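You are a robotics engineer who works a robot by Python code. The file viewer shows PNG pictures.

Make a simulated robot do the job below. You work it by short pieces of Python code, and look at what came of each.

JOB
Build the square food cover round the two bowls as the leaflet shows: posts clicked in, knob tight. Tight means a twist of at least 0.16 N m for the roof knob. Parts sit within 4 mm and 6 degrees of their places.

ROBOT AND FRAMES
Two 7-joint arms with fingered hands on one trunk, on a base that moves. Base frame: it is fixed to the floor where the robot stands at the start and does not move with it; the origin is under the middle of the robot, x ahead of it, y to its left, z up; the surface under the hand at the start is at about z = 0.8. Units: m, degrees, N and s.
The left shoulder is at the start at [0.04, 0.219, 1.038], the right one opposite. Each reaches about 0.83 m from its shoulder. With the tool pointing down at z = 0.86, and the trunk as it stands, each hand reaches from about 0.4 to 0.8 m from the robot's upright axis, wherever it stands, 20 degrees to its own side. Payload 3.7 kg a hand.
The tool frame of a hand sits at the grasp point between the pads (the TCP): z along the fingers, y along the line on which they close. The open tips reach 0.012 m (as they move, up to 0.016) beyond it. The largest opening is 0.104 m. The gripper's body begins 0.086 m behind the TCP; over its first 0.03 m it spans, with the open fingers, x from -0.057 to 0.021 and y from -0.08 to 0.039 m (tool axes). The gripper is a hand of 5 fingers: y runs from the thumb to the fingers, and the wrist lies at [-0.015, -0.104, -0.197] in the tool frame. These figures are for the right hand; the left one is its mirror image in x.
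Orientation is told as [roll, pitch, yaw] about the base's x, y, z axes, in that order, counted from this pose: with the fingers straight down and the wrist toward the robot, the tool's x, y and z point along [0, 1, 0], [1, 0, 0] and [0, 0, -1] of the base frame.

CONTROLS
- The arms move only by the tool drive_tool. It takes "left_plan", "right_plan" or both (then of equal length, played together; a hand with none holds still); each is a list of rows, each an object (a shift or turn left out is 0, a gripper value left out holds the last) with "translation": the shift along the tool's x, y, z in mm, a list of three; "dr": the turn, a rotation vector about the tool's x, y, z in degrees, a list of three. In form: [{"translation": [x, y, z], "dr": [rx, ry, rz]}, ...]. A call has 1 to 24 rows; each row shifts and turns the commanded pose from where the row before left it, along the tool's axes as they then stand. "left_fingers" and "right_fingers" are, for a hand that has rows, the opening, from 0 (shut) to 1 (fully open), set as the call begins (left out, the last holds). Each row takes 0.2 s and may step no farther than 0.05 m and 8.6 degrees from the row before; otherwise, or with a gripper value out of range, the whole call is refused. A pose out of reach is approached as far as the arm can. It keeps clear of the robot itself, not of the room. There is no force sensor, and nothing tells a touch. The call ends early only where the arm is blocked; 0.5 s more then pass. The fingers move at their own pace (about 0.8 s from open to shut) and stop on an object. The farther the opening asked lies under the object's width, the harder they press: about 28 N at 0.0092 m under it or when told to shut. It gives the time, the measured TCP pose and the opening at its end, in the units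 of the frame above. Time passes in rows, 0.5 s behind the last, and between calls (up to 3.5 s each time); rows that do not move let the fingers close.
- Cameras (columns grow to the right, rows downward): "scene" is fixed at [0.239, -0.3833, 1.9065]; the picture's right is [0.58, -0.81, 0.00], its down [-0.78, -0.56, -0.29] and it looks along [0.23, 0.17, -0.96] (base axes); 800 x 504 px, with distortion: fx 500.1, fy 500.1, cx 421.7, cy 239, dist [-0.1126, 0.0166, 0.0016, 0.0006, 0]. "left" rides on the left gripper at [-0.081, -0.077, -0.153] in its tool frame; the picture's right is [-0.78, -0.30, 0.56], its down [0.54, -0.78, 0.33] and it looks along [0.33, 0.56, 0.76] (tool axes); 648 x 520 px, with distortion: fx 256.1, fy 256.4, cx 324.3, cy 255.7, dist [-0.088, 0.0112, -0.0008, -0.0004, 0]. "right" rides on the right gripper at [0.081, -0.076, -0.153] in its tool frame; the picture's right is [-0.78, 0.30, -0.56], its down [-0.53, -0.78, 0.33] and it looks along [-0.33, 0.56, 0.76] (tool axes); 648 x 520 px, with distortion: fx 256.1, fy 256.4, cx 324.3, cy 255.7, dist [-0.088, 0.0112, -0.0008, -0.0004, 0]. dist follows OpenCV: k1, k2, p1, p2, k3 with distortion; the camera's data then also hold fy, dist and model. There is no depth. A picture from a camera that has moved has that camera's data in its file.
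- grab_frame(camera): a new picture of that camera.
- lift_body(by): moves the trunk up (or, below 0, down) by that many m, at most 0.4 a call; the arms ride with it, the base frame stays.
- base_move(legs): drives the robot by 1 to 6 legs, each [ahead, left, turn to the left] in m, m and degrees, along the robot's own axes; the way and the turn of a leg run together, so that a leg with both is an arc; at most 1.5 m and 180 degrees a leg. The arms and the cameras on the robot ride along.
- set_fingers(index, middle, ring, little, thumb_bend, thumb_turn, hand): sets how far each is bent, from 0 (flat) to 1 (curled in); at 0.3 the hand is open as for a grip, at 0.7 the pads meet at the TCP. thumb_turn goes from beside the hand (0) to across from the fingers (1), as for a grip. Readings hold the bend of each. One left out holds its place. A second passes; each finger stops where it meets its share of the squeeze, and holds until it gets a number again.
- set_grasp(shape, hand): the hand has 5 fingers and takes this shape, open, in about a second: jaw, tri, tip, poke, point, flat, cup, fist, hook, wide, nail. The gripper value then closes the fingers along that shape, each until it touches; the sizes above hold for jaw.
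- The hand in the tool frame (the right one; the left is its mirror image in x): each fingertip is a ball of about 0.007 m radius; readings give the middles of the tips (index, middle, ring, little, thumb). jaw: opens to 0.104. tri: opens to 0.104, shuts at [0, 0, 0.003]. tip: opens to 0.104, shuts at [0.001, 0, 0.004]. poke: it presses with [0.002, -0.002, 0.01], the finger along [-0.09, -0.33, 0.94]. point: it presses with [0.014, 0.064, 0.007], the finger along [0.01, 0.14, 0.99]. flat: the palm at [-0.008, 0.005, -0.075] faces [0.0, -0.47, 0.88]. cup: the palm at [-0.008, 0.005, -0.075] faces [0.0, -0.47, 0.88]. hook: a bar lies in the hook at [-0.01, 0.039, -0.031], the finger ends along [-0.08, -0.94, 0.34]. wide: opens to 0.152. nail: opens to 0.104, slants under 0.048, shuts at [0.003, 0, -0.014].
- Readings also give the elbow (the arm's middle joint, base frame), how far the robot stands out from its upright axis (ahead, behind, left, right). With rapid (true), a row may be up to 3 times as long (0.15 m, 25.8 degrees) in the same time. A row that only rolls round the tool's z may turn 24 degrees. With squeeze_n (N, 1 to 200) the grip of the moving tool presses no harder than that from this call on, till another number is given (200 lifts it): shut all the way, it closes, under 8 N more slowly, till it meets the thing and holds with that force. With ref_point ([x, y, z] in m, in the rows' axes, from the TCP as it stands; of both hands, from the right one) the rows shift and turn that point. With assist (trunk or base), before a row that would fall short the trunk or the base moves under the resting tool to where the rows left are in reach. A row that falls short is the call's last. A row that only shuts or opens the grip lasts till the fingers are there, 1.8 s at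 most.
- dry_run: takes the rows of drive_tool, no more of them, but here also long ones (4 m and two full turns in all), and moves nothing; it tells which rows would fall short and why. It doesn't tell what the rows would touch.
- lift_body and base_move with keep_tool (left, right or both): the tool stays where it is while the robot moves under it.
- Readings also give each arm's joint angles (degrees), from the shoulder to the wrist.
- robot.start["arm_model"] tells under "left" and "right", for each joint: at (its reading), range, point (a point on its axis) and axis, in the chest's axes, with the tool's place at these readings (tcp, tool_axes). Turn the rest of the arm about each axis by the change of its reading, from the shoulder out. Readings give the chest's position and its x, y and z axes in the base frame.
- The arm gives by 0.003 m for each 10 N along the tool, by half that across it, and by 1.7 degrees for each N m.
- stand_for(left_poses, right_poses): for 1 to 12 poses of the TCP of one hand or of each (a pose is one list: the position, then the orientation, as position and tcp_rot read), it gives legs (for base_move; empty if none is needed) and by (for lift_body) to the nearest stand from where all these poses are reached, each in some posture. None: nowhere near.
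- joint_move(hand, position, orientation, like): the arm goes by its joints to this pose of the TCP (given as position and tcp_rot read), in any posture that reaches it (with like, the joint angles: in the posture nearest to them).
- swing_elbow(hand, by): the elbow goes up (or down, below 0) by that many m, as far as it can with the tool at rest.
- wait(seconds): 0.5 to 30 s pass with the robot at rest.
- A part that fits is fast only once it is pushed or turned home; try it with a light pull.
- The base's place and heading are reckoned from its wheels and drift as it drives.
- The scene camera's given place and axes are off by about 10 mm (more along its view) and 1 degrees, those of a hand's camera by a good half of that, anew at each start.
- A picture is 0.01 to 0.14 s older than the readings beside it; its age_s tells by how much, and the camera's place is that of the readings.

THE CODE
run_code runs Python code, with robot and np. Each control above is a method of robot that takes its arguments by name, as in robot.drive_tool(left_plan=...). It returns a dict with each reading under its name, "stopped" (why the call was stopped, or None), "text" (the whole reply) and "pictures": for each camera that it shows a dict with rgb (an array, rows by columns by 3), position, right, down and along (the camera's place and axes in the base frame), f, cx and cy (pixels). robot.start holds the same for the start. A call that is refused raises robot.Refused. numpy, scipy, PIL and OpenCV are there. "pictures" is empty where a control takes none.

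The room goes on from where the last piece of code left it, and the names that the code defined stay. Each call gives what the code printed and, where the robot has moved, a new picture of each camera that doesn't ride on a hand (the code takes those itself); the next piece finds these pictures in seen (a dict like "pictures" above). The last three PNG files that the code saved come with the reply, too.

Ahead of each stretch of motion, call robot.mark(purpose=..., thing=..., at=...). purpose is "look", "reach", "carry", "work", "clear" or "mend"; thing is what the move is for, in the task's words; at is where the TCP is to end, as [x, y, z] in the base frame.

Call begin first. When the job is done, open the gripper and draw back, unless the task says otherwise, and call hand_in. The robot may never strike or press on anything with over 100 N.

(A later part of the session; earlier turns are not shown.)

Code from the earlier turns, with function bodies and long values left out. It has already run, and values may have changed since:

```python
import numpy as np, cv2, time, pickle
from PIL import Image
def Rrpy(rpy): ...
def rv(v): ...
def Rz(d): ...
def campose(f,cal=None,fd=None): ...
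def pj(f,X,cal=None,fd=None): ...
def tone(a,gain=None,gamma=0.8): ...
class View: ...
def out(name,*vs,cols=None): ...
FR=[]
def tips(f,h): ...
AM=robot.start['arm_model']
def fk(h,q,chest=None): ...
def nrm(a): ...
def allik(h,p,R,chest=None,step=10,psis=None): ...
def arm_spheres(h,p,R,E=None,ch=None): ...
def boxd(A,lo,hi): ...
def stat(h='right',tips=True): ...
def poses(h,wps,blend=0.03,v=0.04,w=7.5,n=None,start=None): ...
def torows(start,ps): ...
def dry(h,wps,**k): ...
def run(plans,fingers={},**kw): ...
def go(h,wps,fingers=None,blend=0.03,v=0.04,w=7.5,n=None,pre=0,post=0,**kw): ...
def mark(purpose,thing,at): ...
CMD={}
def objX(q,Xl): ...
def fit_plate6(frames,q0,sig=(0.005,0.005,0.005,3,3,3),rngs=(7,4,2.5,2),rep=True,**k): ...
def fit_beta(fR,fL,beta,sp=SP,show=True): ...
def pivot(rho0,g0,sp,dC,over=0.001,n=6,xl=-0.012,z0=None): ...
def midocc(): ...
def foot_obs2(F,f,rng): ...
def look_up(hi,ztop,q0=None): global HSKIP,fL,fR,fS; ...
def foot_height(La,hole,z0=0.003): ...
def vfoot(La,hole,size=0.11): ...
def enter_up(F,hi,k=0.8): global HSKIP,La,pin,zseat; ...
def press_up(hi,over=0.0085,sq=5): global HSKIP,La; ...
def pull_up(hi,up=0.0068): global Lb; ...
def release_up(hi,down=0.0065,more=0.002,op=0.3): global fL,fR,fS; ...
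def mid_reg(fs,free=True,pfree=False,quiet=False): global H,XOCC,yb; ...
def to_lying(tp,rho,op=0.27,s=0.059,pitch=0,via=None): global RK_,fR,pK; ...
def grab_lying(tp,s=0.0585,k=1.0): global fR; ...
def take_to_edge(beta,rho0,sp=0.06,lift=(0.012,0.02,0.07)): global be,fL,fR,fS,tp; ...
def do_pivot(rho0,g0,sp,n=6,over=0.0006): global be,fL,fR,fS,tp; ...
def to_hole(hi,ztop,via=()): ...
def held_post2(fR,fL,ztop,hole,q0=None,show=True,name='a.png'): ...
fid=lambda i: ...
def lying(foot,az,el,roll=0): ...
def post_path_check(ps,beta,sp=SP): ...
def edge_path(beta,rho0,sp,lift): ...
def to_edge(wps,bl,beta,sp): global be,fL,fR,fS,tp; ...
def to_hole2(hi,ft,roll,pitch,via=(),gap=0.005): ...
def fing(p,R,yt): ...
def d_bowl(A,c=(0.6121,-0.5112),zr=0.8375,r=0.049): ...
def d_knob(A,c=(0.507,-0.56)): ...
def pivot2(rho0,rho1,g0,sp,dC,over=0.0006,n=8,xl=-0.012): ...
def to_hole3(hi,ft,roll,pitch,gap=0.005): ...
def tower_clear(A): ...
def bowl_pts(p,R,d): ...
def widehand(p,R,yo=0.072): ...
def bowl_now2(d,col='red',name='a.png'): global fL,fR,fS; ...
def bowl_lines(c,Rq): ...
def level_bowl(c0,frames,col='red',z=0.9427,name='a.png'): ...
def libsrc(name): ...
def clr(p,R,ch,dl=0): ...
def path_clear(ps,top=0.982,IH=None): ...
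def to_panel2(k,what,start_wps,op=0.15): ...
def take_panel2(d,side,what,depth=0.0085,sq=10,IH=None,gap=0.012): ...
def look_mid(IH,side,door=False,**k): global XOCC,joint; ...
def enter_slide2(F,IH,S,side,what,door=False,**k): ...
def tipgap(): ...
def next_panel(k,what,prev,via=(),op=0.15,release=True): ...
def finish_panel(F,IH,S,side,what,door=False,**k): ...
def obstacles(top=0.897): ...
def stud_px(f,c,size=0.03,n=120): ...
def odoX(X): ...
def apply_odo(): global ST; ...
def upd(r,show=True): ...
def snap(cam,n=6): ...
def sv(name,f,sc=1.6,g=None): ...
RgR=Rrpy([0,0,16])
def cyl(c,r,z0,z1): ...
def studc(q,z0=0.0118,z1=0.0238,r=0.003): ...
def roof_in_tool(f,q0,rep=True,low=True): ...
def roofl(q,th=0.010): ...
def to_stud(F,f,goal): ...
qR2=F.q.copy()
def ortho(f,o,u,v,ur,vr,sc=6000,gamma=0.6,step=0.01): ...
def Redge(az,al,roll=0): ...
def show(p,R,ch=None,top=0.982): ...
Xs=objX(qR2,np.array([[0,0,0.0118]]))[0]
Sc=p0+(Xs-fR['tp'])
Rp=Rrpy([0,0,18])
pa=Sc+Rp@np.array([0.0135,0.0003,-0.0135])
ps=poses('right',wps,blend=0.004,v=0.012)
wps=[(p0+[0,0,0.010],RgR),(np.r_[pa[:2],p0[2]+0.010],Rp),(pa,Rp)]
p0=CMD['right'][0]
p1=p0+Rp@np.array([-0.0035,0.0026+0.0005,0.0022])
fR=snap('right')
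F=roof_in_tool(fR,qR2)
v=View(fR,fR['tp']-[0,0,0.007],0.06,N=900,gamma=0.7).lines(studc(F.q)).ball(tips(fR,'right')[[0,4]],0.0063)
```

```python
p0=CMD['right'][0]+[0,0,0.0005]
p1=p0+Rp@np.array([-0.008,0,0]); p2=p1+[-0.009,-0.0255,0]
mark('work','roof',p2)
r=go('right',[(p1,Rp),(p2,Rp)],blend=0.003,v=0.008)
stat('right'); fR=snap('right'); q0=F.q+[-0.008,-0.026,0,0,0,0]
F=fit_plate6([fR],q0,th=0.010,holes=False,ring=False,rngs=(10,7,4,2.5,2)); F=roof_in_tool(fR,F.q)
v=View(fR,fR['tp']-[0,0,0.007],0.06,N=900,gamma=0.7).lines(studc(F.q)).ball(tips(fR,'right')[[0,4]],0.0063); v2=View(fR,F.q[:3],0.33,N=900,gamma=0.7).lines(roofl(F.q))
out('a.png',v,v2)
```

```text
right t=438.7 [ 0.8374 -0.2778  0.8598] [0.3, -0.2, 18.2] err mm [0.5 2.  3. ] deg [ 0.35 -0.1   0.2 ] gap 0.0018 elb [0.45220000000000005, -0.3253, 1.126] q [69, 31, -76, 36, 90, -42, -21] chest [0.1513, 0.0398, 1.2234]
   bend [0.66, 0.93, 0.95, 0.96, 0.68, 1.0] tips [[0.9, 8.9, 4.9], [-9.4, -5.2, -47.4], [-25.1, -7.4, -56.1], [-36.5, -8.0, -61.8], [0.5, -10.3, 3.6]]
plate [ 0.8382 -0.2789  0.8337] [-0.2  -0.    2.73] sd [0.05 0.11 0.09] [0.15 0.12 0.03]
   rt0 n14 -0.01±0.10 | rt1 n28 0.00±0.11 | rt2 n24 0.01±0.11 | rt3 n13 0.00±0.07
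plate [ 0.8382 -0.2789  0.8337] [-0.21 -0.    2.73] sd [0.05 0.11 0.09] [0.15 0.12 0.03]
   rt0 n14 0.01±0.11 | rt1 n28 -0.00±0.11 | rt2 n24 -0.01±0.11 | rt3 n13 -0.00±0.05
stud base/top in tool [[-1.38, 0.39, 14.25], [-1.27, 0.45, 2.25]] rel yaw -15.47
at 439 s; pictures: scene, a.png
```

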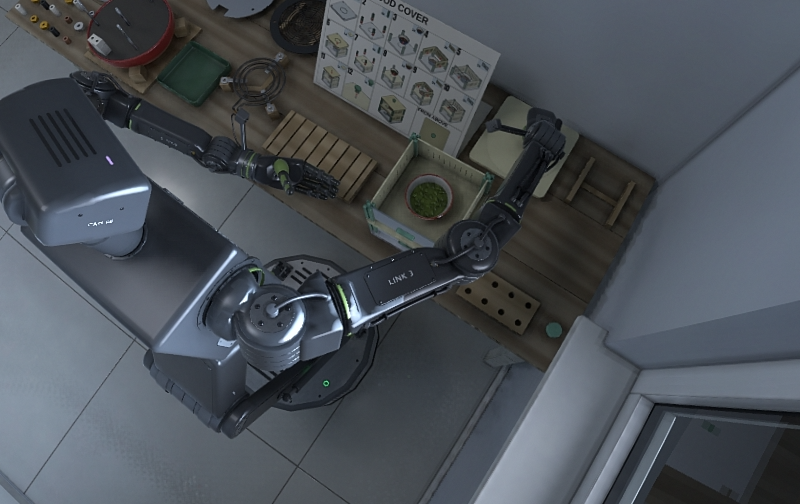

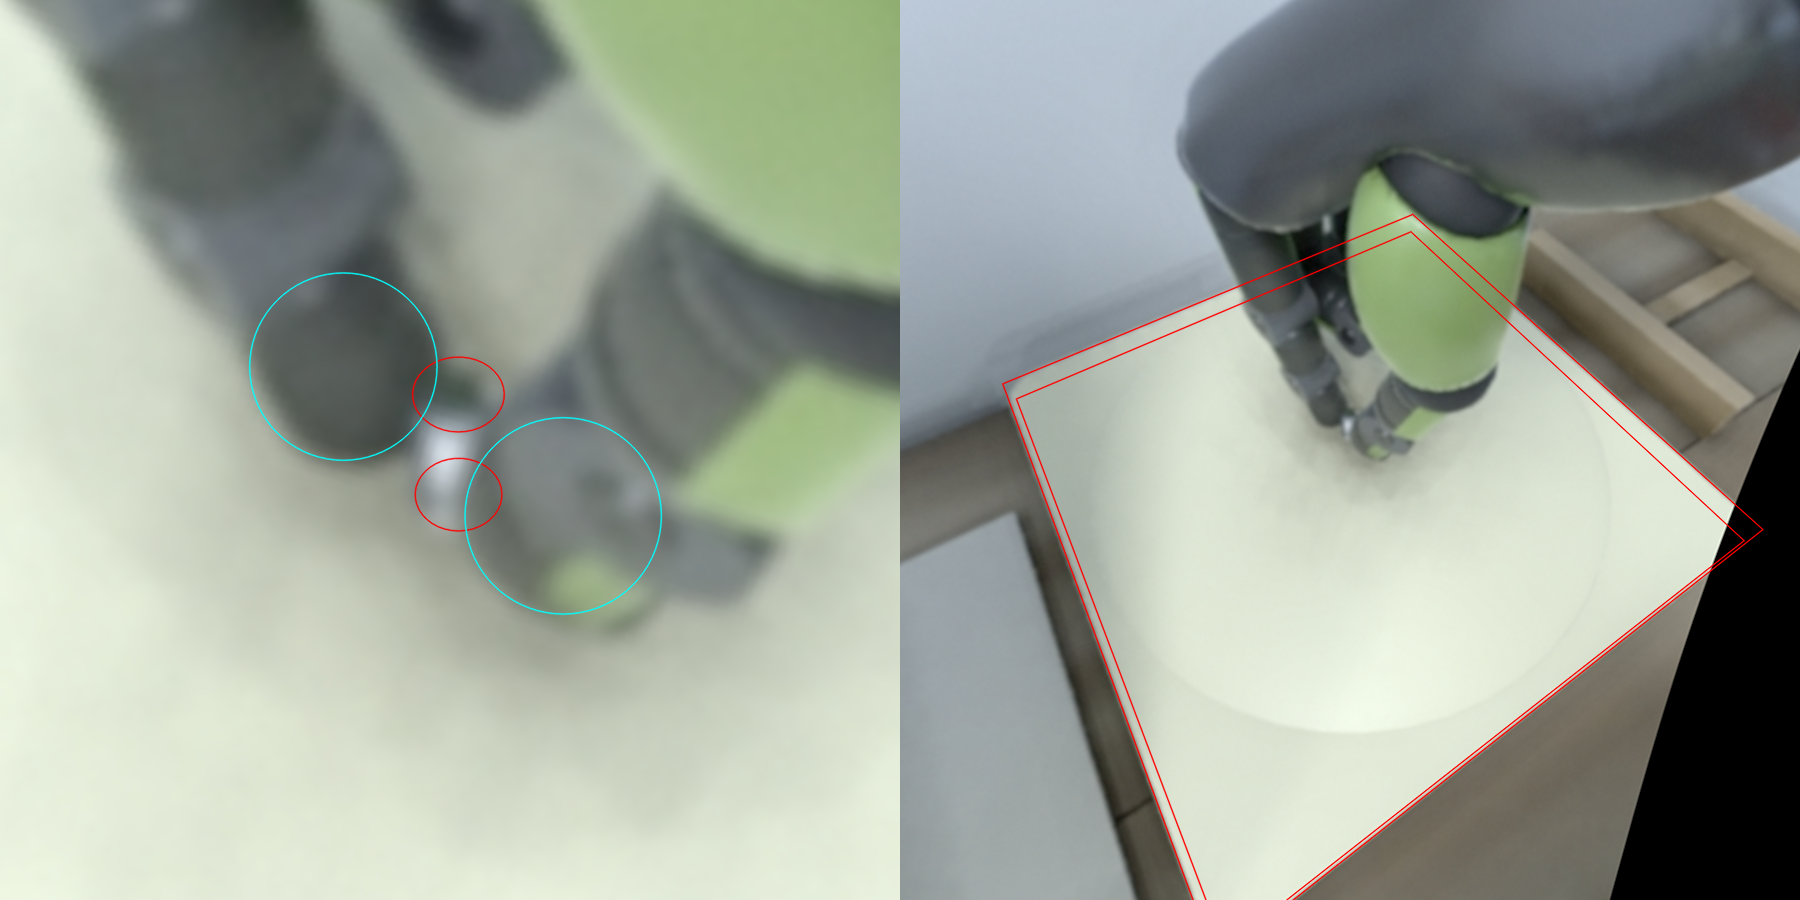

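```python
qR3=F.q.copy()
def obs2(top=0.982):
    o=obstacles(top); o.pop('bowl',None); o.pop('posts',None); o.pop('rack',None)
    o['roof']=([qR3[0]-0.105,qR3[1]-0.105,0.8],[qR3[0]+0.105,qR3[1]+0.105,0.846]); return o
def clq(qs,chest=None):
    res={}
    for q in qs:
        p,R,P=fk('right',q,chest); A=arm_spheres('right',p,R,P[3],chest)
        for k,(lo,hi) in obs2().items(): res.setdefault(k,[]).append(boxd(A,lo,hi))
    return {k:(int(round(min(v)*1000)),int(np.argmin(v))) for k,v in res.items()}
AZ=qR3[5]+26
for ps_ in ([0.80,-0.33,0.96],[0.78,-0.36,1.0],[0.82,-0.30,0.93],[0.76,-0.38,1.02]):
  for pe in ([0.715,-0.36,0.93],[0.72,-0.38,0.98]):
    Rs=Rrpy([0,-8,18]); s0=[x for x in allik('right',ps_,Rs,step=5) if x[3][5]<0 and x[3][4]>0]; q0_=min(s0,key=lambda x:abs(x[1]-80))[3]
    for psi in (60,75):
        s1=[x for x in allik('right',pe,Redge(AZ,6),psis=[psi]) if x[3][5]>0]; q1_=s1[0][3]
        qs=[q0_+(q1_-q0_)*t for t in np.linspace(0,1,21)]; P=np.array([fk('right',q)[0] for q in qs])
        print(ps_,pe,psi,np.round(q0_).astype(int).tolist(),np.round(q1_).astype(int).tolist(),clq(qs),'box',P.min(0).round(2),P.max(0).round(2))
```

```text
[0.8, -0.33, 0.96] [0.715, -0.36, 0.93] 60 [69, 52, -69, 64, 85, -44, -12] [13, 53, -8, 87, -102, 53, -34] {'tower': (-1, 17), 'table': (50, 20), 'sill': (86, 20), 'wall': (71, 20), 'back': (41, 5), 'leaf': (80, 15), 'roof': (25, 20)} box [ 0.71 -0.4   0.93] [ 0.86 -0.31  1.08]
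[0.8, -0.33, 0.96] [0.715, -0.36, 0.93] 75 [69, 52, -69, 64, 85, -44, -12] [18, 63, -24, 87, -93, 43, -32] {'tower': (13, 17), 'table': (50, 20), 'sill': (86, 20), 'wall': (71, 20), 'back': (52, 5), 'leaf': (111, 16), 'roof': (25, 20)} box [ 0.71 -0.43  0.93] [ 0.85 -0.33  1.05]
[0.8, -0.33, 0.96] [0.72, -0.38, 0.98] 60 [69, 52, -69, 64, 85, -44, -12] [17, 58, -7, 87, -98, 58, -32] {'tower': (22, 18), 'table': (100, 20), 'sill': (89, 20), 'wall': (51, 20), 'back': (39, 5), 'leaf': (94, 15), 'roof': (62, 20)} box [ 0.72 -0.41  0.96] [ 0.86 -0.33  1.12]
[0.8, -0.33, 0.96] [0.72, -0.38, 0.98] 75 [69, 52, -69, 64, 85, -44, -12] [23, 67, -23, 87, -88, 48, -32] {'tower': (30, 18), 'table': (100, 20), 'sill': (103, 20), 'wall': (51, 20), 'back': (50, 5), 'leaf': (125, 15), 'roof': (62, 20)} box [ 0.72 -0.44  0.96] [ 0.85 -0.33  1.09]
[0.78, -0.36, 1.0] [0.715, -0.36, 0.93] 60 [72, 58, -69, 68, 89, -48, -13] [13, 53, -8, 87, -102, 53, -34] {'tower': (6, 17), 'table': (50, 20), 'sill': (86, 20), 'wall': (71, 20), 'back': (51, 6), 'leaf': (88, 15), 'roof': (25, 20)} box [ 0.71 -0.43  0.93] [ 0.85 -0.32  1.11]
[0.78, -0.36, 1.0] [0.715, -0.36, 0.93] 75 [72, 58, -69, 68, 89, -48, -13] [18, 63, -24, 87, -93, 43, -32] {'tower': (17, 18), 'table': (50, 20), 'sill': (86, 20), 'wall': (71, 20), 'back': (63, 6), 'leaf': (116, 16), 'roof': (25, 20)} box [ 0.71 -0.45  0.93] [ 0.84 -0.34  1.08]
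[0.78, -0.36, 1.0] [0.72, -0.38, 0.98] 60 [72, 58, -69, 68, 89, -48, -13] [17, 58, -7, 87, -98, 58, -32] {'tower': (26, 18), 'table': (100, 20), 'sill': (89, 20), 'wall': (51, 20), 'back': (51, 5), 'leaf': (100, 15), 'roof': (62, 20)} box [ 0.72 -0.44  0.98] [ 0.85 -0.33  1.15]
[0.78, -0.36, 1.0] [0.72, -0.38, 0.98] 75 [72, 58, -69, 68, 89, -48, -13] [23, 67, -23, 87, -88, 48, -32] {'tower': (34, 18), 'table': (100, 20), 'sill': (103, 20), 'wall': (51, 20), 'back': (63, 6), 'leaf': (130, 16), 'roof': (62, 20)} box [ 0.72 -0.46  0.98] [ 0.84 -0.36  1.12]
[0.82, -0.3, 0.93] [0.715, -0.36, 0.93] 60 [68, 45, -71, 58, 83, -40, -11] [13, 53, -8, 87, -102, 53, -34] {'tower': (-17, 5), 'table': (50, 20), 'sill': (86, 20), 'wall': (71, 20), 'back': (29, 5), 'leaf': (73, 15), 'roof': (25, 20)} box [ 0.71 -0.37  0.93] [ 0.87 -0.3   1.05]
[0.82, -0.3, 0.93] [0.715, -0.36, 0.93] 75 [68, 45, -71, 58, 83, -40, -11] [18, 63, -24, 87, -93, 43, -32] {'tower': (-17, 5), 'table': (50, 20), 'sill': (86, 20), 'wall': (71, 20), 'back': (40, 4), 'leaf': (90, 0), 'roof': (25, 20)} box [ 0.71 -0.4   0.93] [ 0.86 -0.3   1.03]
[0.82, -0.3, 0.93] [0.72, -0.38, 0.98] 60 [68, 45, -71, 58, 83, -40, -11] [17, 58, -7, 87, -98, 58, -32] {'tower': (-4, 5), 'table': (100, 20), 'sill': (89, 20), 'wall': (51, 20), 'back': (27, 5), 'leaf': (88, 15), 'roof': (60, 1)} box [ 0.72 -0.38  0.93] [ 0.87 -0.3   1.09]
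[0.82, -0.3, 0.93] [0.72, -0.38, 0.98] 75 [68, 45, -71, 58, 83, -40, -11] [23, 67, -23, 87, -88, 48, -32] {'tower': (-3, 5), 'table': (100, 20), 'sill': (102, 18), 'wall': (51, 20), 'back': (37, 4), 'leaf': (90, 0), 'roof': (58, 1)} box [ 0.72 -0.41  0.93] [ 0.86 -0.3   1.07]
[0.76, -0.38, 1.02] [0.715, -0.36, 0.93] 60 [73, 62, -68, 71, 91, -50, -14] [13, 53, -8, 87, -102, 53, -34] {'tower': (9, 18), 'table': (50, 20), 'sill': (86, 20), 'wall': (71, 20), 'back': (62, 6), 'leaf': (93, 15), 'roof': (25, 20)} box [ 0.71 -0.45  0.93] [ 0.84 -0.32  1.13]
[0.76, -0.38, 1.02] [0.715, -0.36, 0.93] 75 [73, 62, -68, 71, 91, -50, -14] [18, 63, -24, 87, -93, 43, -32] {'tower': (19, 18), 'table': (50, 20), 'sill': (86, 20), 'wall': (71, 20), 'back': (74, 6), 'leaf': (120, 16), 'roof': (25, 20)} box [ 0.71 -0.47  0.93] [ 0.83 -0.34  1.1 ]
[0.76, -0.38, 1.02] [0.72, -0.38, 0.98] 60 [73, 62, -68, 71, 91, -50, -14] [17, 58, -7, 87, -98, 58, -32] {'tower': (29, 18), 'table': (100, 20), 'sill': (89, 20), 'wall': (51, 20), 'back': (63, 6), 'leaf': (105, 15), 'roof': (62, 20)} box [ 0.72 -0.46  0.98] [ 0.84 -0.34  1.17]
[0.76, -0.38, 1.02] [0.72, -0.38, 0.98] 75 [73, 62, -68, 71, 91, -50, -14] [23, 67, -23, 87, -88, 48, -32] {'tower': (36, 18), 'table': (100, 20), 'sill': (103, 20), 'wall': (51, 20), 'back': (75, 6), 'leaf': (133, 16), 'roof': (62, 20)} box [ 0.72 -0.48  0.98] [ 0.83 -0.36  1.14]
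at 439 s; pictures: none, as the robot has not moved
```

```python
from scipy.spatial.transform import Rotation as Rot
AX7=nrm(np.array(AM['right']['tool_axes'])@nrm(AM['right']['axis'][6])); print('j7 axis in tool',AX7.round(3))
def flip_path(p0,R0_,pe,Re,sgn,n,via):
    """swing the hand's long axis the short way while rolling round it"""
    a0=R0_@AX7; a1=Re@AX7; ax=np.cross(a0,a1); ang=np.arcsin(np.linalg.norm(ax)); ax=nrm(ax)
    D=(rv(ax*ang)@R0_).T@Re; v=Rot.from_matrix(D).as_rotvec(); ro=v@AX7
    if np.sign(ro)!=sgn: ro+=sgn*2*np.pi
    out_=[]
    for t in np.linspace(0,1,n+1)[1:]:
        p=(1-t)**2*p0+2*t*(1-t)*np.array(via)+t*t*np.array(pe); out_.append((p,rv(ax*ang*t)@R0_@rv(AX7*ro*t)))
    return out_,np.degrees(ro)
p0,R0_=CMD['right']; pu=p0+[-0.005,-0.01,0.05]
pe=np.array([0.715,-0.36,0.93]); Re=Redge(AZ,6)
def dryps(ps):
    d=robot.dry_run(right_plan=torows(CMD['right'],ps)); print('dry',len(ps),d['text'].split('\nright fingertips')[0][:600]); return d
def hclear(ps):
    res={}
    for p,R in ps:
        A=arm_spheres('right',p,R)
        for k,(lo,hi) in obs2().items(): res.setdefault(k,[]).append(boxd(A,lo,hi))
    return {k:(int(round(min(v)*1000)),int(np.argmin(v))) for k,v in res.items()}
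for sgn in (1,-1):
    ps,ro=flip_path(pu,R0_,pe,Re,sgn,16,[0.79,-0.43,1.02]); print(sgn,ro,hclear(ps))
    tail=[(np.array([0.76,-0.325,0.872]),Redge(AZ,4)),(np.array([0.76,-0.35,0.90]),Redge(AZ,-11)),(np.array([0.75,-0.35,1.01]),Redge(AZ,-11)),(np.array([0.487+0.15,-0.2285,1.01]),Redge(AZ+2,-11))]
    dryps([(pu,R0_)]+ps+tail)
    dryps([(pu,R0_)]+ps+tail+[(tail[-1][0],tail[-1][1]@Rz(25))])
    dryps([(pu,R0_)]+ps+tail+[(tail[-1][0],tail[-1][1]@Rz(-25))])
```

```text
j7 axis in tool [-0.     0.602  0.799]
1 171.98460398138226 {'tower': (29, 15), 'table': (50, 15), 'sill': (86, 14), 'wall': (65, 13), 'back': (49, 0), 'leaf': (74, 0), 'roof': (23, 14)}
dry 21 every row is in reach
dry 22 every row is in reach
dry 22 every row is in reach
-1 -188.01539601861774 {'tower': (29, 15), 'table': (50, 15), 'sill': (77, 12), 'wall': (66, 14), 'back': (50, 0), 'leaf': (84, 0), 'roof': (25, 15)}
dry 21 right hand would fall short: row 15, 16, 17, 18, 19, 20, 21 (row 15: joint 7 at its end (1 is at the shoulder); short by 0.007 m and 8.0 degrees; another posture of the arm reaches the last pose; with assist the robot looks for a place from which the rows are in reach)
dry 22 right hand would fall short: row 15, 16, 17, 18, 19, 20, 21, 22 (row 15: joint 7 at its end (1 is at the shoulder); short by 0.007 m and 8.0 degrees; another posture of the arm reaches the last pose; with assist the robot looks for a place from which the rows are in reach)
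dry 22 right hand would fall short: row 15, 16, 17, 18, 19, 20, 21 (row 15: joint 7 at its end (1 is at the shoulder); short by 0.007 m and 8.0 degrees; another posture of the arm reaches the last pose; with assist the robot looks for a place from which the rows are in reach)
at 439 s; pictures: scene
```

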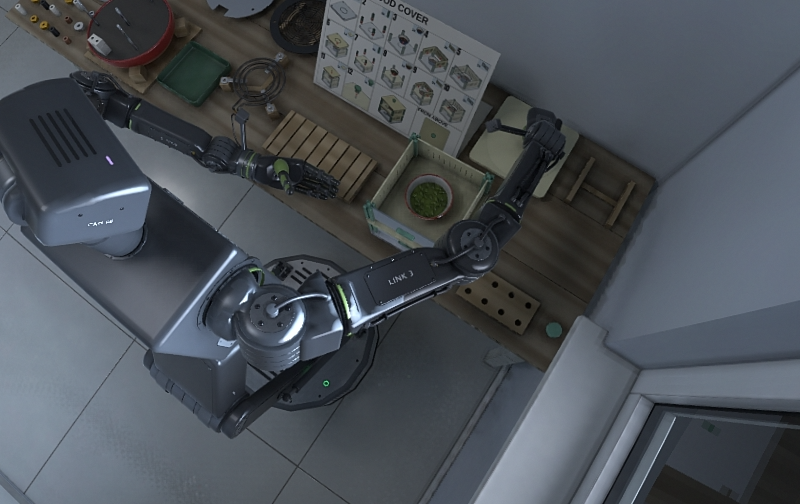

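```python
for f in FR:
    if f['cam']=='left':
        st=f['st']; p=np.array(st['right_position']); R=Rrpy(st['right_tcp_rot']); c=(campose(f)[0]-p)@R; u=pj(f,p[None])[0]
        if st['right_finger_gap']>0.03 and abs(nrm(c)[0])>0.75 and 30<u[0]<620 and 30<u[1]<490 and (campose(f)[1]@(p-campose(f)[0]))[2]>0: print(f['id'],st['clock'],st['right_shape'],st['right_finger_gap'],st['right_bend'],c.round(2),u.round(0))
```

```text
9 7.8 jaw 0.1036 [0.3, 0.3, 0.3, 0.3, 0.3, 0.97] [ 0.43 -0.12  0.16] [541. 238.]
11 14.1 tip 0.104 [0.3, 0.93, 0.95, 0.96, 0.3, 0.97] [ 0.51 -0.07 -0.01] [421. 242.]
14 15.6 tip 0.0321 [0.59, 0.93, 0.95, 0.96, 0.55, 1.0] [ 0.51 -0.07 -0.08] [383. 234.]
29 30.4 tip 0.0325 [0.58, 0.93, 0.95, 0.96, 0.57, 1.0] [ 0.52 -0.12 -0.09] [383. 208.]
32 32.4 tip 0.035 [0.57, 0.93, 0.95, 0.96, 0.56, 1.0] [ 0.39  0.1  -0.11] [360. 200.]
51 46.3 tip 0.034 [0.57, 0.94, 0.96, 0.97, 0.56, 1.0] [ 0.24 -0.15 -0.12] [332. 166.]
53 46.3 tip 0.034 [0.57, 0.94, 0.96, 0.97, 0.56, 1.0] [ 0.24 -0.15 -0.12] [333. 166.]
55 47.9 tip 0.0312 [0.57, 0.93, 0.95, 0.96, 0.58, 1.0] [ 0.25 -0.14 -0.11] [340. 173.]
58 51.7 tip 0.0318 [0.57, 0.93, 0.95, 0.96, 0.58, 1.0] [ 0.47 -0.12 -0.17] [346. 172.]
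80 76.1 tip 0.0301 [0.58, 0.93, 0.95, 0.96, 0.58, 1.0] [ 0.6  -0.08 -0.12] [374. 233.]
92 88.1 tip 0.0306 [0.57, 0.98, 0.98, 1.0, 0.58, 1.0] [ 0.45 -0.23 -0.11] [386. 116.]
95 92.7 tip 0.0309 [0.58, 0.93, 0.95, 0.96, 0.59, 1.0] [ 0.64 -0.08 -0.12] [377. 236.]
112 103.5 tip 0.0351 [0.54, 0.97, 0.99, 0.99, 0.57, 1.0] [ 0.44 -0.06 -0.12] [359. 208.]
115 103.5 tip 0.0351 [0.54, 0.97, 0.99, 0.99, 0.57, 1.0] [ 0.44 -0.06 -0.12] [359. 208.]
117 107.3 wide 0.1496 [0.16, 0.19, 0.19, 0.14, 0.0, 1.0] [ 0.55 -0.28 -0.12] [393. 153.]
120 108.6 wide 0.1268 [0.26, 0.25, 0.23, 0.17, 0.0, 1.0] [ 0.55 -0.28 -0.16] [375. 152.]
123 109.9 wide 0.0915 [0.34, 0.37, 0.38, 0.38, 0.34, 0.98] [ 0.55 -0.28 -0.16] [374. 152.]
125 111.1 wide 0.0923 [0.35, 0.37, 0.41, 0.42, 0.18, 0.98] [ 0.55 -0.28 -0.13] [389. 154.]
128 114.5 wide 0.0924 [0.35, 0.37, 0.41, 0.42, 0.17, 0.98] [ 0.34 -0.19 -0.13] [354. 135.]
131 115.4 wide 0.0923 [0.35, 0.37, 0.41, 0.42, 0.18, 0.98] [ 0.34 -0.19 -0.13] [350. 137.]
134 116.3 wide 0.129 [0.24, 0.25, 0.24, 0.24, 0.05, 1.0] [ 0.34 -0.19 -0.13] [351. 137.]
334 277.5 tip 0.0313 [0.57, 0.98, 1.0, 1.0, 0.58, 1.0] [ 0.43 -0.25 -0.1 ] [437. 122.]
384 325.4 tip 0.0362 [0.56, 0.93, 0.95, 0.96, 0.56, 1.0] [ 0.44 -0.08 -0.01] [413. 221.]
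391 336.1 wide 0.0887 [0.39, 0.38, 0.41, 0.43, 0.22, 0.98] [ 0.35 -0.16 -0.04] [415. 143.]
394 337.4 wide 0.0787 [0.39, 0.39, 0.39, 0.41, 0.38, 0.99] [ 0.35 -0.17 -0.05] [408. 142.]
397 341.1 fingers 0.1035 [0.21, 0.2, 0.2, 0.26, 0.34, 0.99] [ 0.35 -0.17 -0.03] [423. 139.]
400 344.6 wide 0.0978 [0.29, 0.34, 0.35, 0.35, 0.03, 0.97] [ 0.35 -0.17 -0.06] [407. 135.]
403 346.2 wide 0.0968 [0.3, 0.34, 0.35, 0.35, 0.0, 0.98] [ 0.35 -0.16 -0.05] [407. 142.]
406 348.7 wide 0.123 [0.25, 0.24, 0.23, 0.23, 0.0, 0.99] [ 0.34 -0.15 -0.06] [404. 145.]
409 350.2 wide 0.1236 [0.25, 0.24, 0.23, 0.17, 0.0, 1.0] [ 0.35 -0.17 -0.05] [408. 138.]
412 351.1 wide 0.1237 [0.25, 0.24, 0.23, 0.17, 0.0, 1.0] [ 0.35 -0.17 -0.05] [409. 135.]
415 353.3 wide 0.1237 [0.25, 0.24, 0.23, 0.17, 0.0, 1.0] [ 0.35 -0.16 -0.04] [418. 142.]
at 439 s; pictures: none, as the robot has not moved
```

```python
ims=[]
for i in (9,11):
    f=fid(i); st=f['st']; p=np.array(st['right_position']); R=Rrpy(st['right_tcp_rot'])
    ims.append(ortho(f,p,R[:,2],R[:,1],(-0.12,0.03),(-0.08,0.09),sc=6000))
Image.fromarray(np.hstack(ims)).save('a.png')
ims=[tone(fid(i)['img'],None,0.8) for i in (228,232,236,239)]
Image.fromarray(np.vstack([np.hstack(ims[:2]),np.hstack(ims[2:])])).resize((1800,1444),Image.BICUBIC).save('b.png')
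```

```text
at 439 s; pictures: a.png, b.png
```

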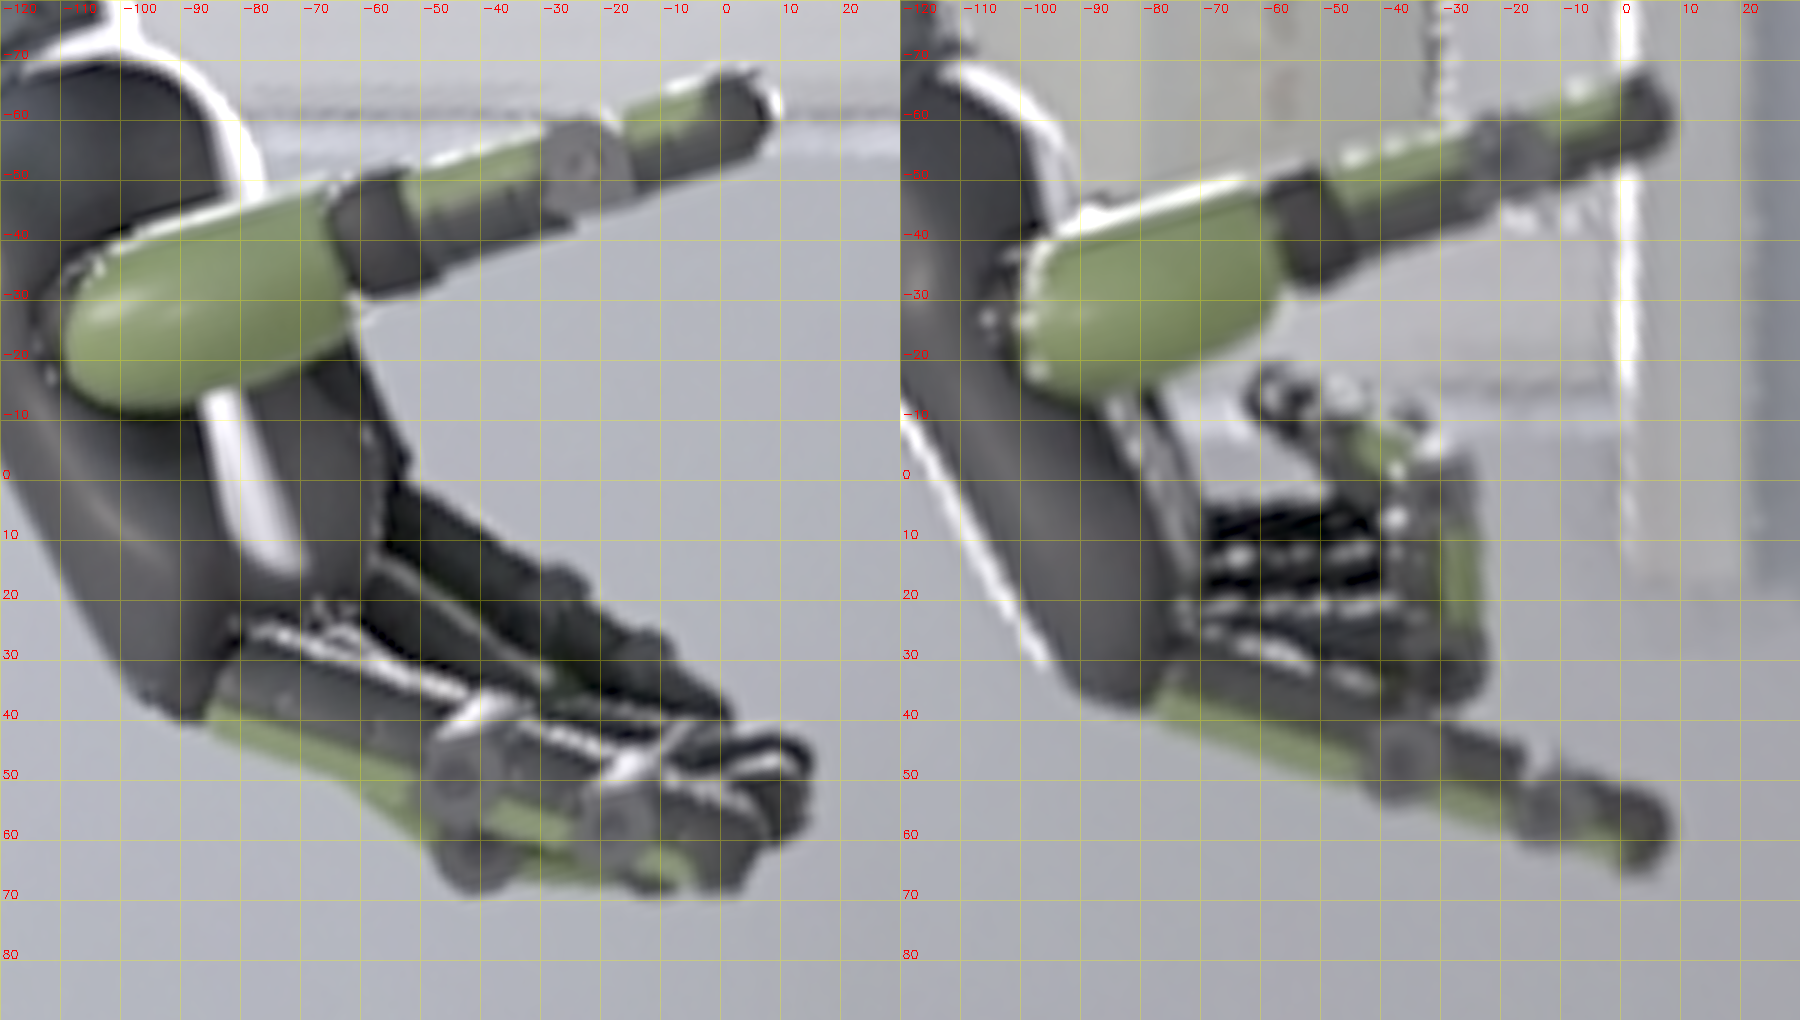

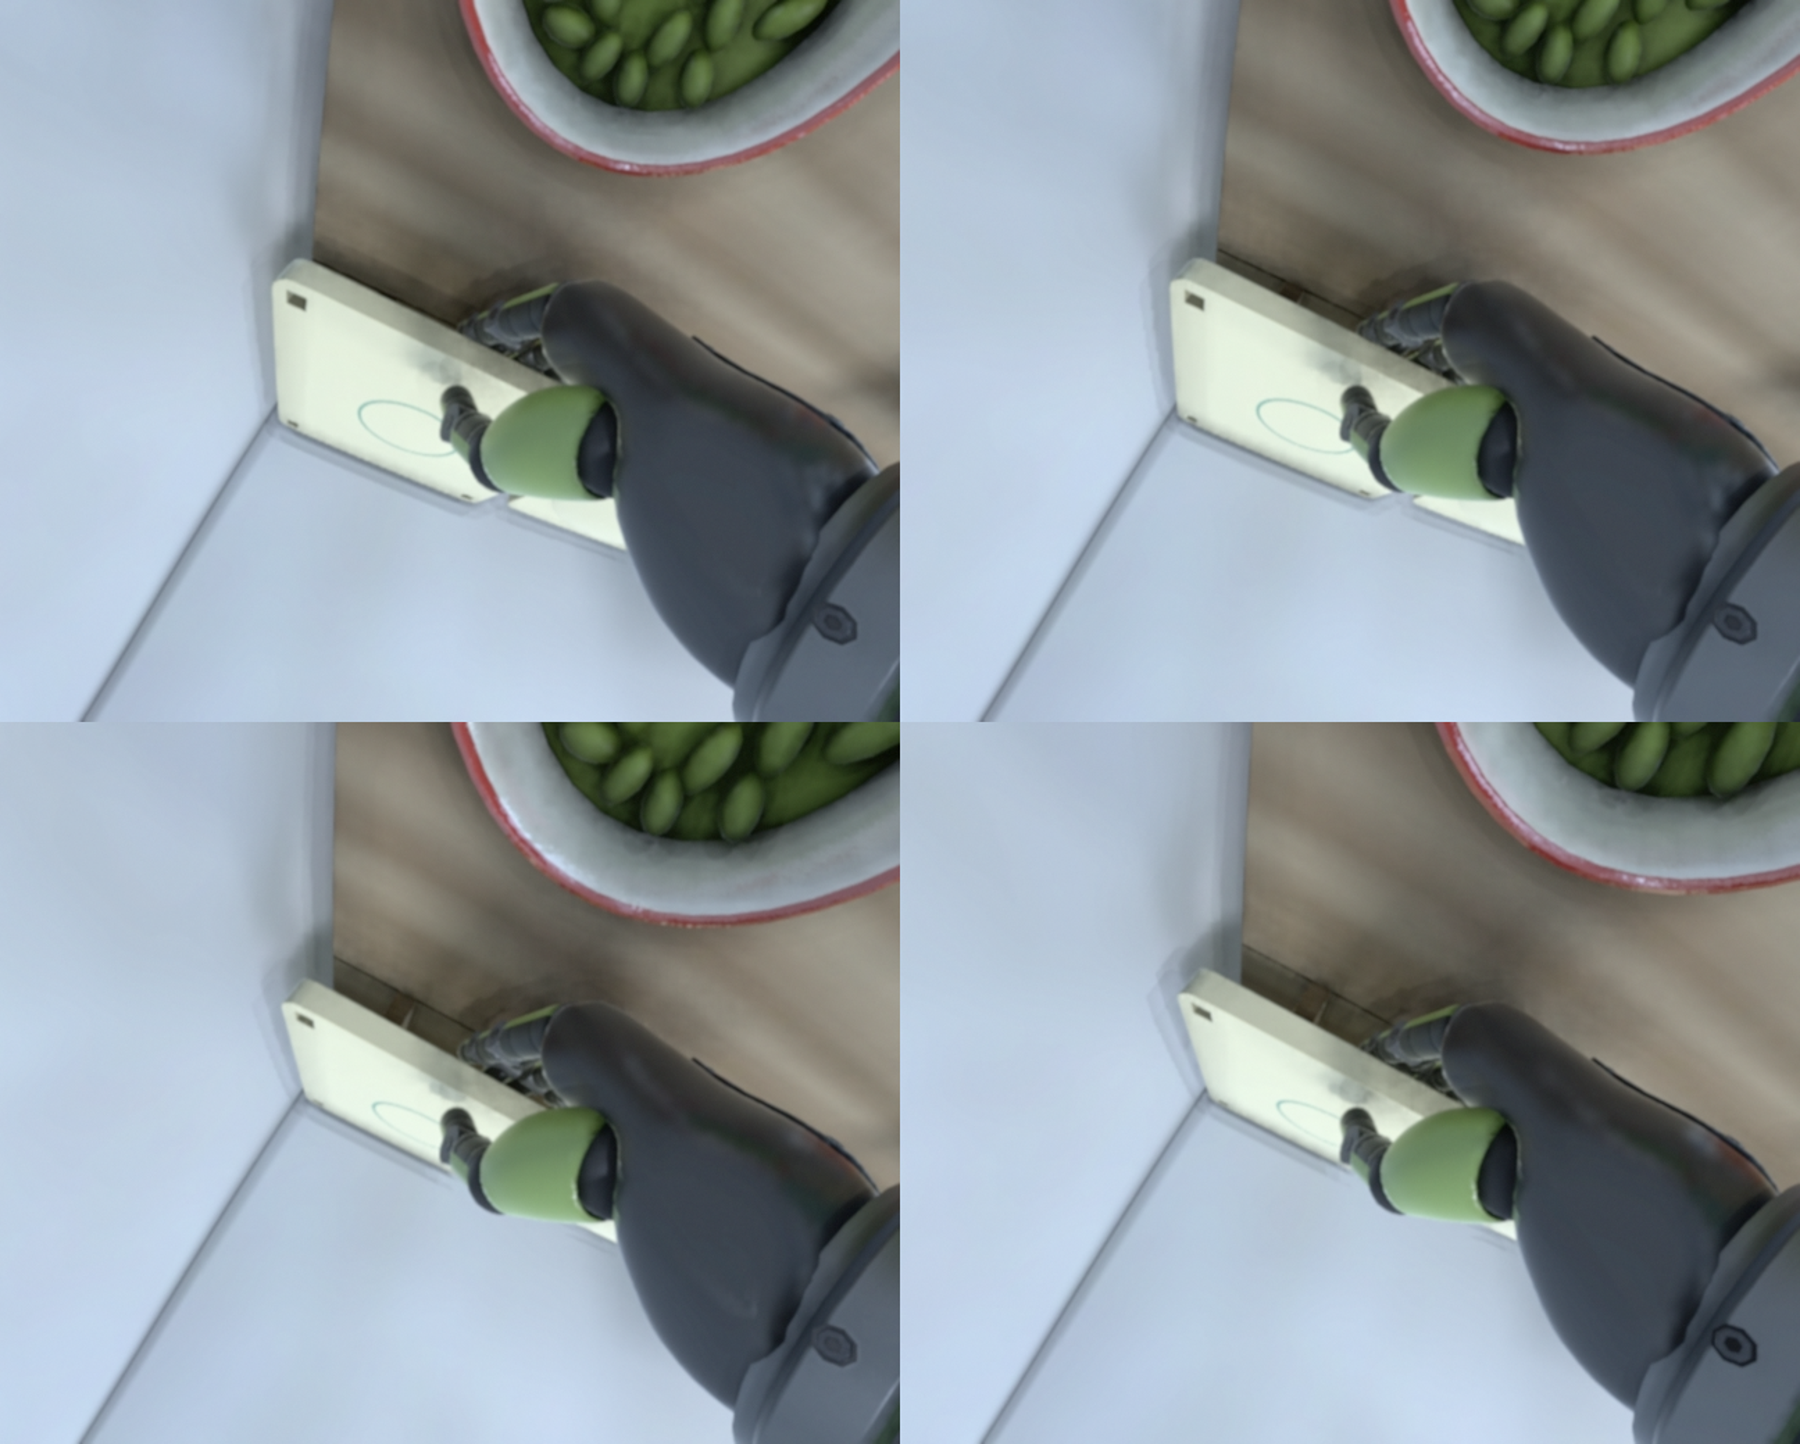

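```python
AZ=qR3[5]+24; Rin=Redge(AZ,3,15); TIPO=np.array([0.0005,0.059,0.0035])
def roofX(q,X): return objX(q,np.array([X]))[0]
Ptip=roofX(np.r_[qR3[:3],0,0,qR3[5]],[-0.081,-0.038,0]); Ptip[2]=0.8112
ua=np.array([np.cos(np.radians(AZ)),np.sin(np.radians(AZ)),0])
pin=Ptip-Rin@TIPO; ppre=pin-0.045*ua+[0,0,0.008]
print(Ptip,pin,ppre)
p0,R0_=CMD['right']; pu=p0+[-0.004,-0.008,0.045]
pe=ppre+[-0.003,-0.008,0.055]
ps,ro=flip_path(pu,R0_,pe,Rin,1,24,[0.795,-0.43,1.02]); print(ro,hclear(ps))
tail=[(ppre+[-0.001,-0.003,0.022],Rin),(ppre,Rin)]
print(hclear(tail),hclear([(pin,Rin)]),hclear([(Ptip*[1,1,0]+[0,0,0.868],Redge(AZ,2,5))]))
rows=torows((pu,R0_),ps+tail); print(max(np.linalg.norm(r_['dr']) for r_ in rows),max(np.linalg.norm(r_['translation']) for r_ in rows))
dryps([(pu,R0_)]+ps[1::2]+tail+[(pin,Rin)]);
for x in allik('right',ppre,Rin,step=15):
    if x[3][5]<0: print(x[1],np.round(x[3]).astype(int).tolist(),clq([x[3]])['tower'])
```

```text
[ 0.7591 -0.3208  0.8112] [ 0.7653 -0.3342  0.8684] [ 0.7251 -0.3544  0.8764]
184.61737159885587 {'tower': (20, 23), 'table': (56, 23), 'sill': (66, 22), 'wall': (42, 20), 'back': (46, 0), 'leaf': (66, 0), 'roof': (24, 21)}
{'tower': (15, 1), 'table': (1, 1), 'sill': (60, 0), 'wall': (57, 0), 'back': (209, 1), 'leaf': (161, 1), 'roof': (5, 1)} {'tower': (22, 0), 'table': (-7, 0), 'sill': (93, 0), 'wall': (81, 0), 'back': (169, 0), 'leaf': (128, 0), 'roof': (-32, 0)} {'tower': (7, 0), 'table': (-12, 0), 'sill': (114, 0), 'wall': (104, 0), 'back': (181, 0), 'leaf': (123, 0), 'roof': (-32, 0)}
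7.737872153893472 33.436679709564466
dry 16 every row is in reach
0 [24, 16, 33, 72, 49, -85, 127] (15, 0)
15 [19, 24, 22, 72, 60, -78, 133] (15, 0)
30 [17, 32, 11, 72, 71, -69, 137] (15, 0)
45 [16, 41, -1, 72, 82, -60, 139] (15, 0)
60 [17, 49, -14, 72, 94, -51, 139] (15, 0)
75 [23, 57, -31, 72, 107, -42, 137] (15, 0)
90 [34, 63, -53, 72, 124, -34, 131] (15, 0)
105 [53, 66, -82, 72, 147, -27, 118] (15, 0)
135 [88, 60, -139, 72, -152, -26, 77] (15, 0)
at 439 s; pictures: scene
```

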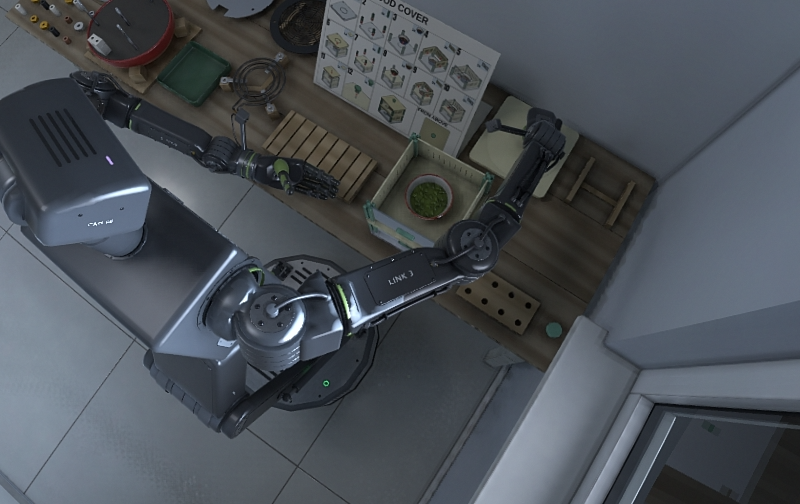

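```python
mark('reach','roof',pin)
r=go('right',[(p0+[0,0,0.016],R0_),(pu,R0_)],blend=0.005,v=0.016,fingers=0.14,pre=1)
stat('right',False)
r=upd(robot.set_grasp(shape='tri',hand='right'))
r=run({'right':ps+tail},{'right':1.0})
stat('right'); fR=snap('right'); fS=snap('scene')
sv('c.png',fR,2); sv('a.png',fS,2)
```

```text
right t=440.4 [ 0.8312 -0.2881  0.9021] [0.1, 0.0, 17.9] err mm [-1.7 -0.3  0.3] deg [ 0.1   0.03 -0.1 ] gap 0.0136 elb [0.44520000000000004, -0.3537, 1.1477] q [74, 37, -80, 45, 90, -45, -14] chest [0.1523, 0.0385, 1.2198]
right t=448.2 [ 0.7251 -0.355   0.8765] [-78.5, 74.8, 128.2] err mm [-0.  -0.6  0.1] deg [-0.08 -0.04  0.37] gap 0.0979 elb [0.2966, -0.4644, 1.1273] q [47, 67, -73, 74, 138, -29, 124] chest [0.1511, 0.0375, 1.222]
   bend [0.32, 0.3, 0.95, 0.96, 0.33, 0.97] tips [[8.7, 54.8, 3.3], [-9.1, 58.3, 4.0], [-25.1, -7.4, -56.1], [-36.5, -8.0, -61.8], [-0.6, -60.3, 2.0]]
at 448 s; pictures: scene, c.png, a.png
```

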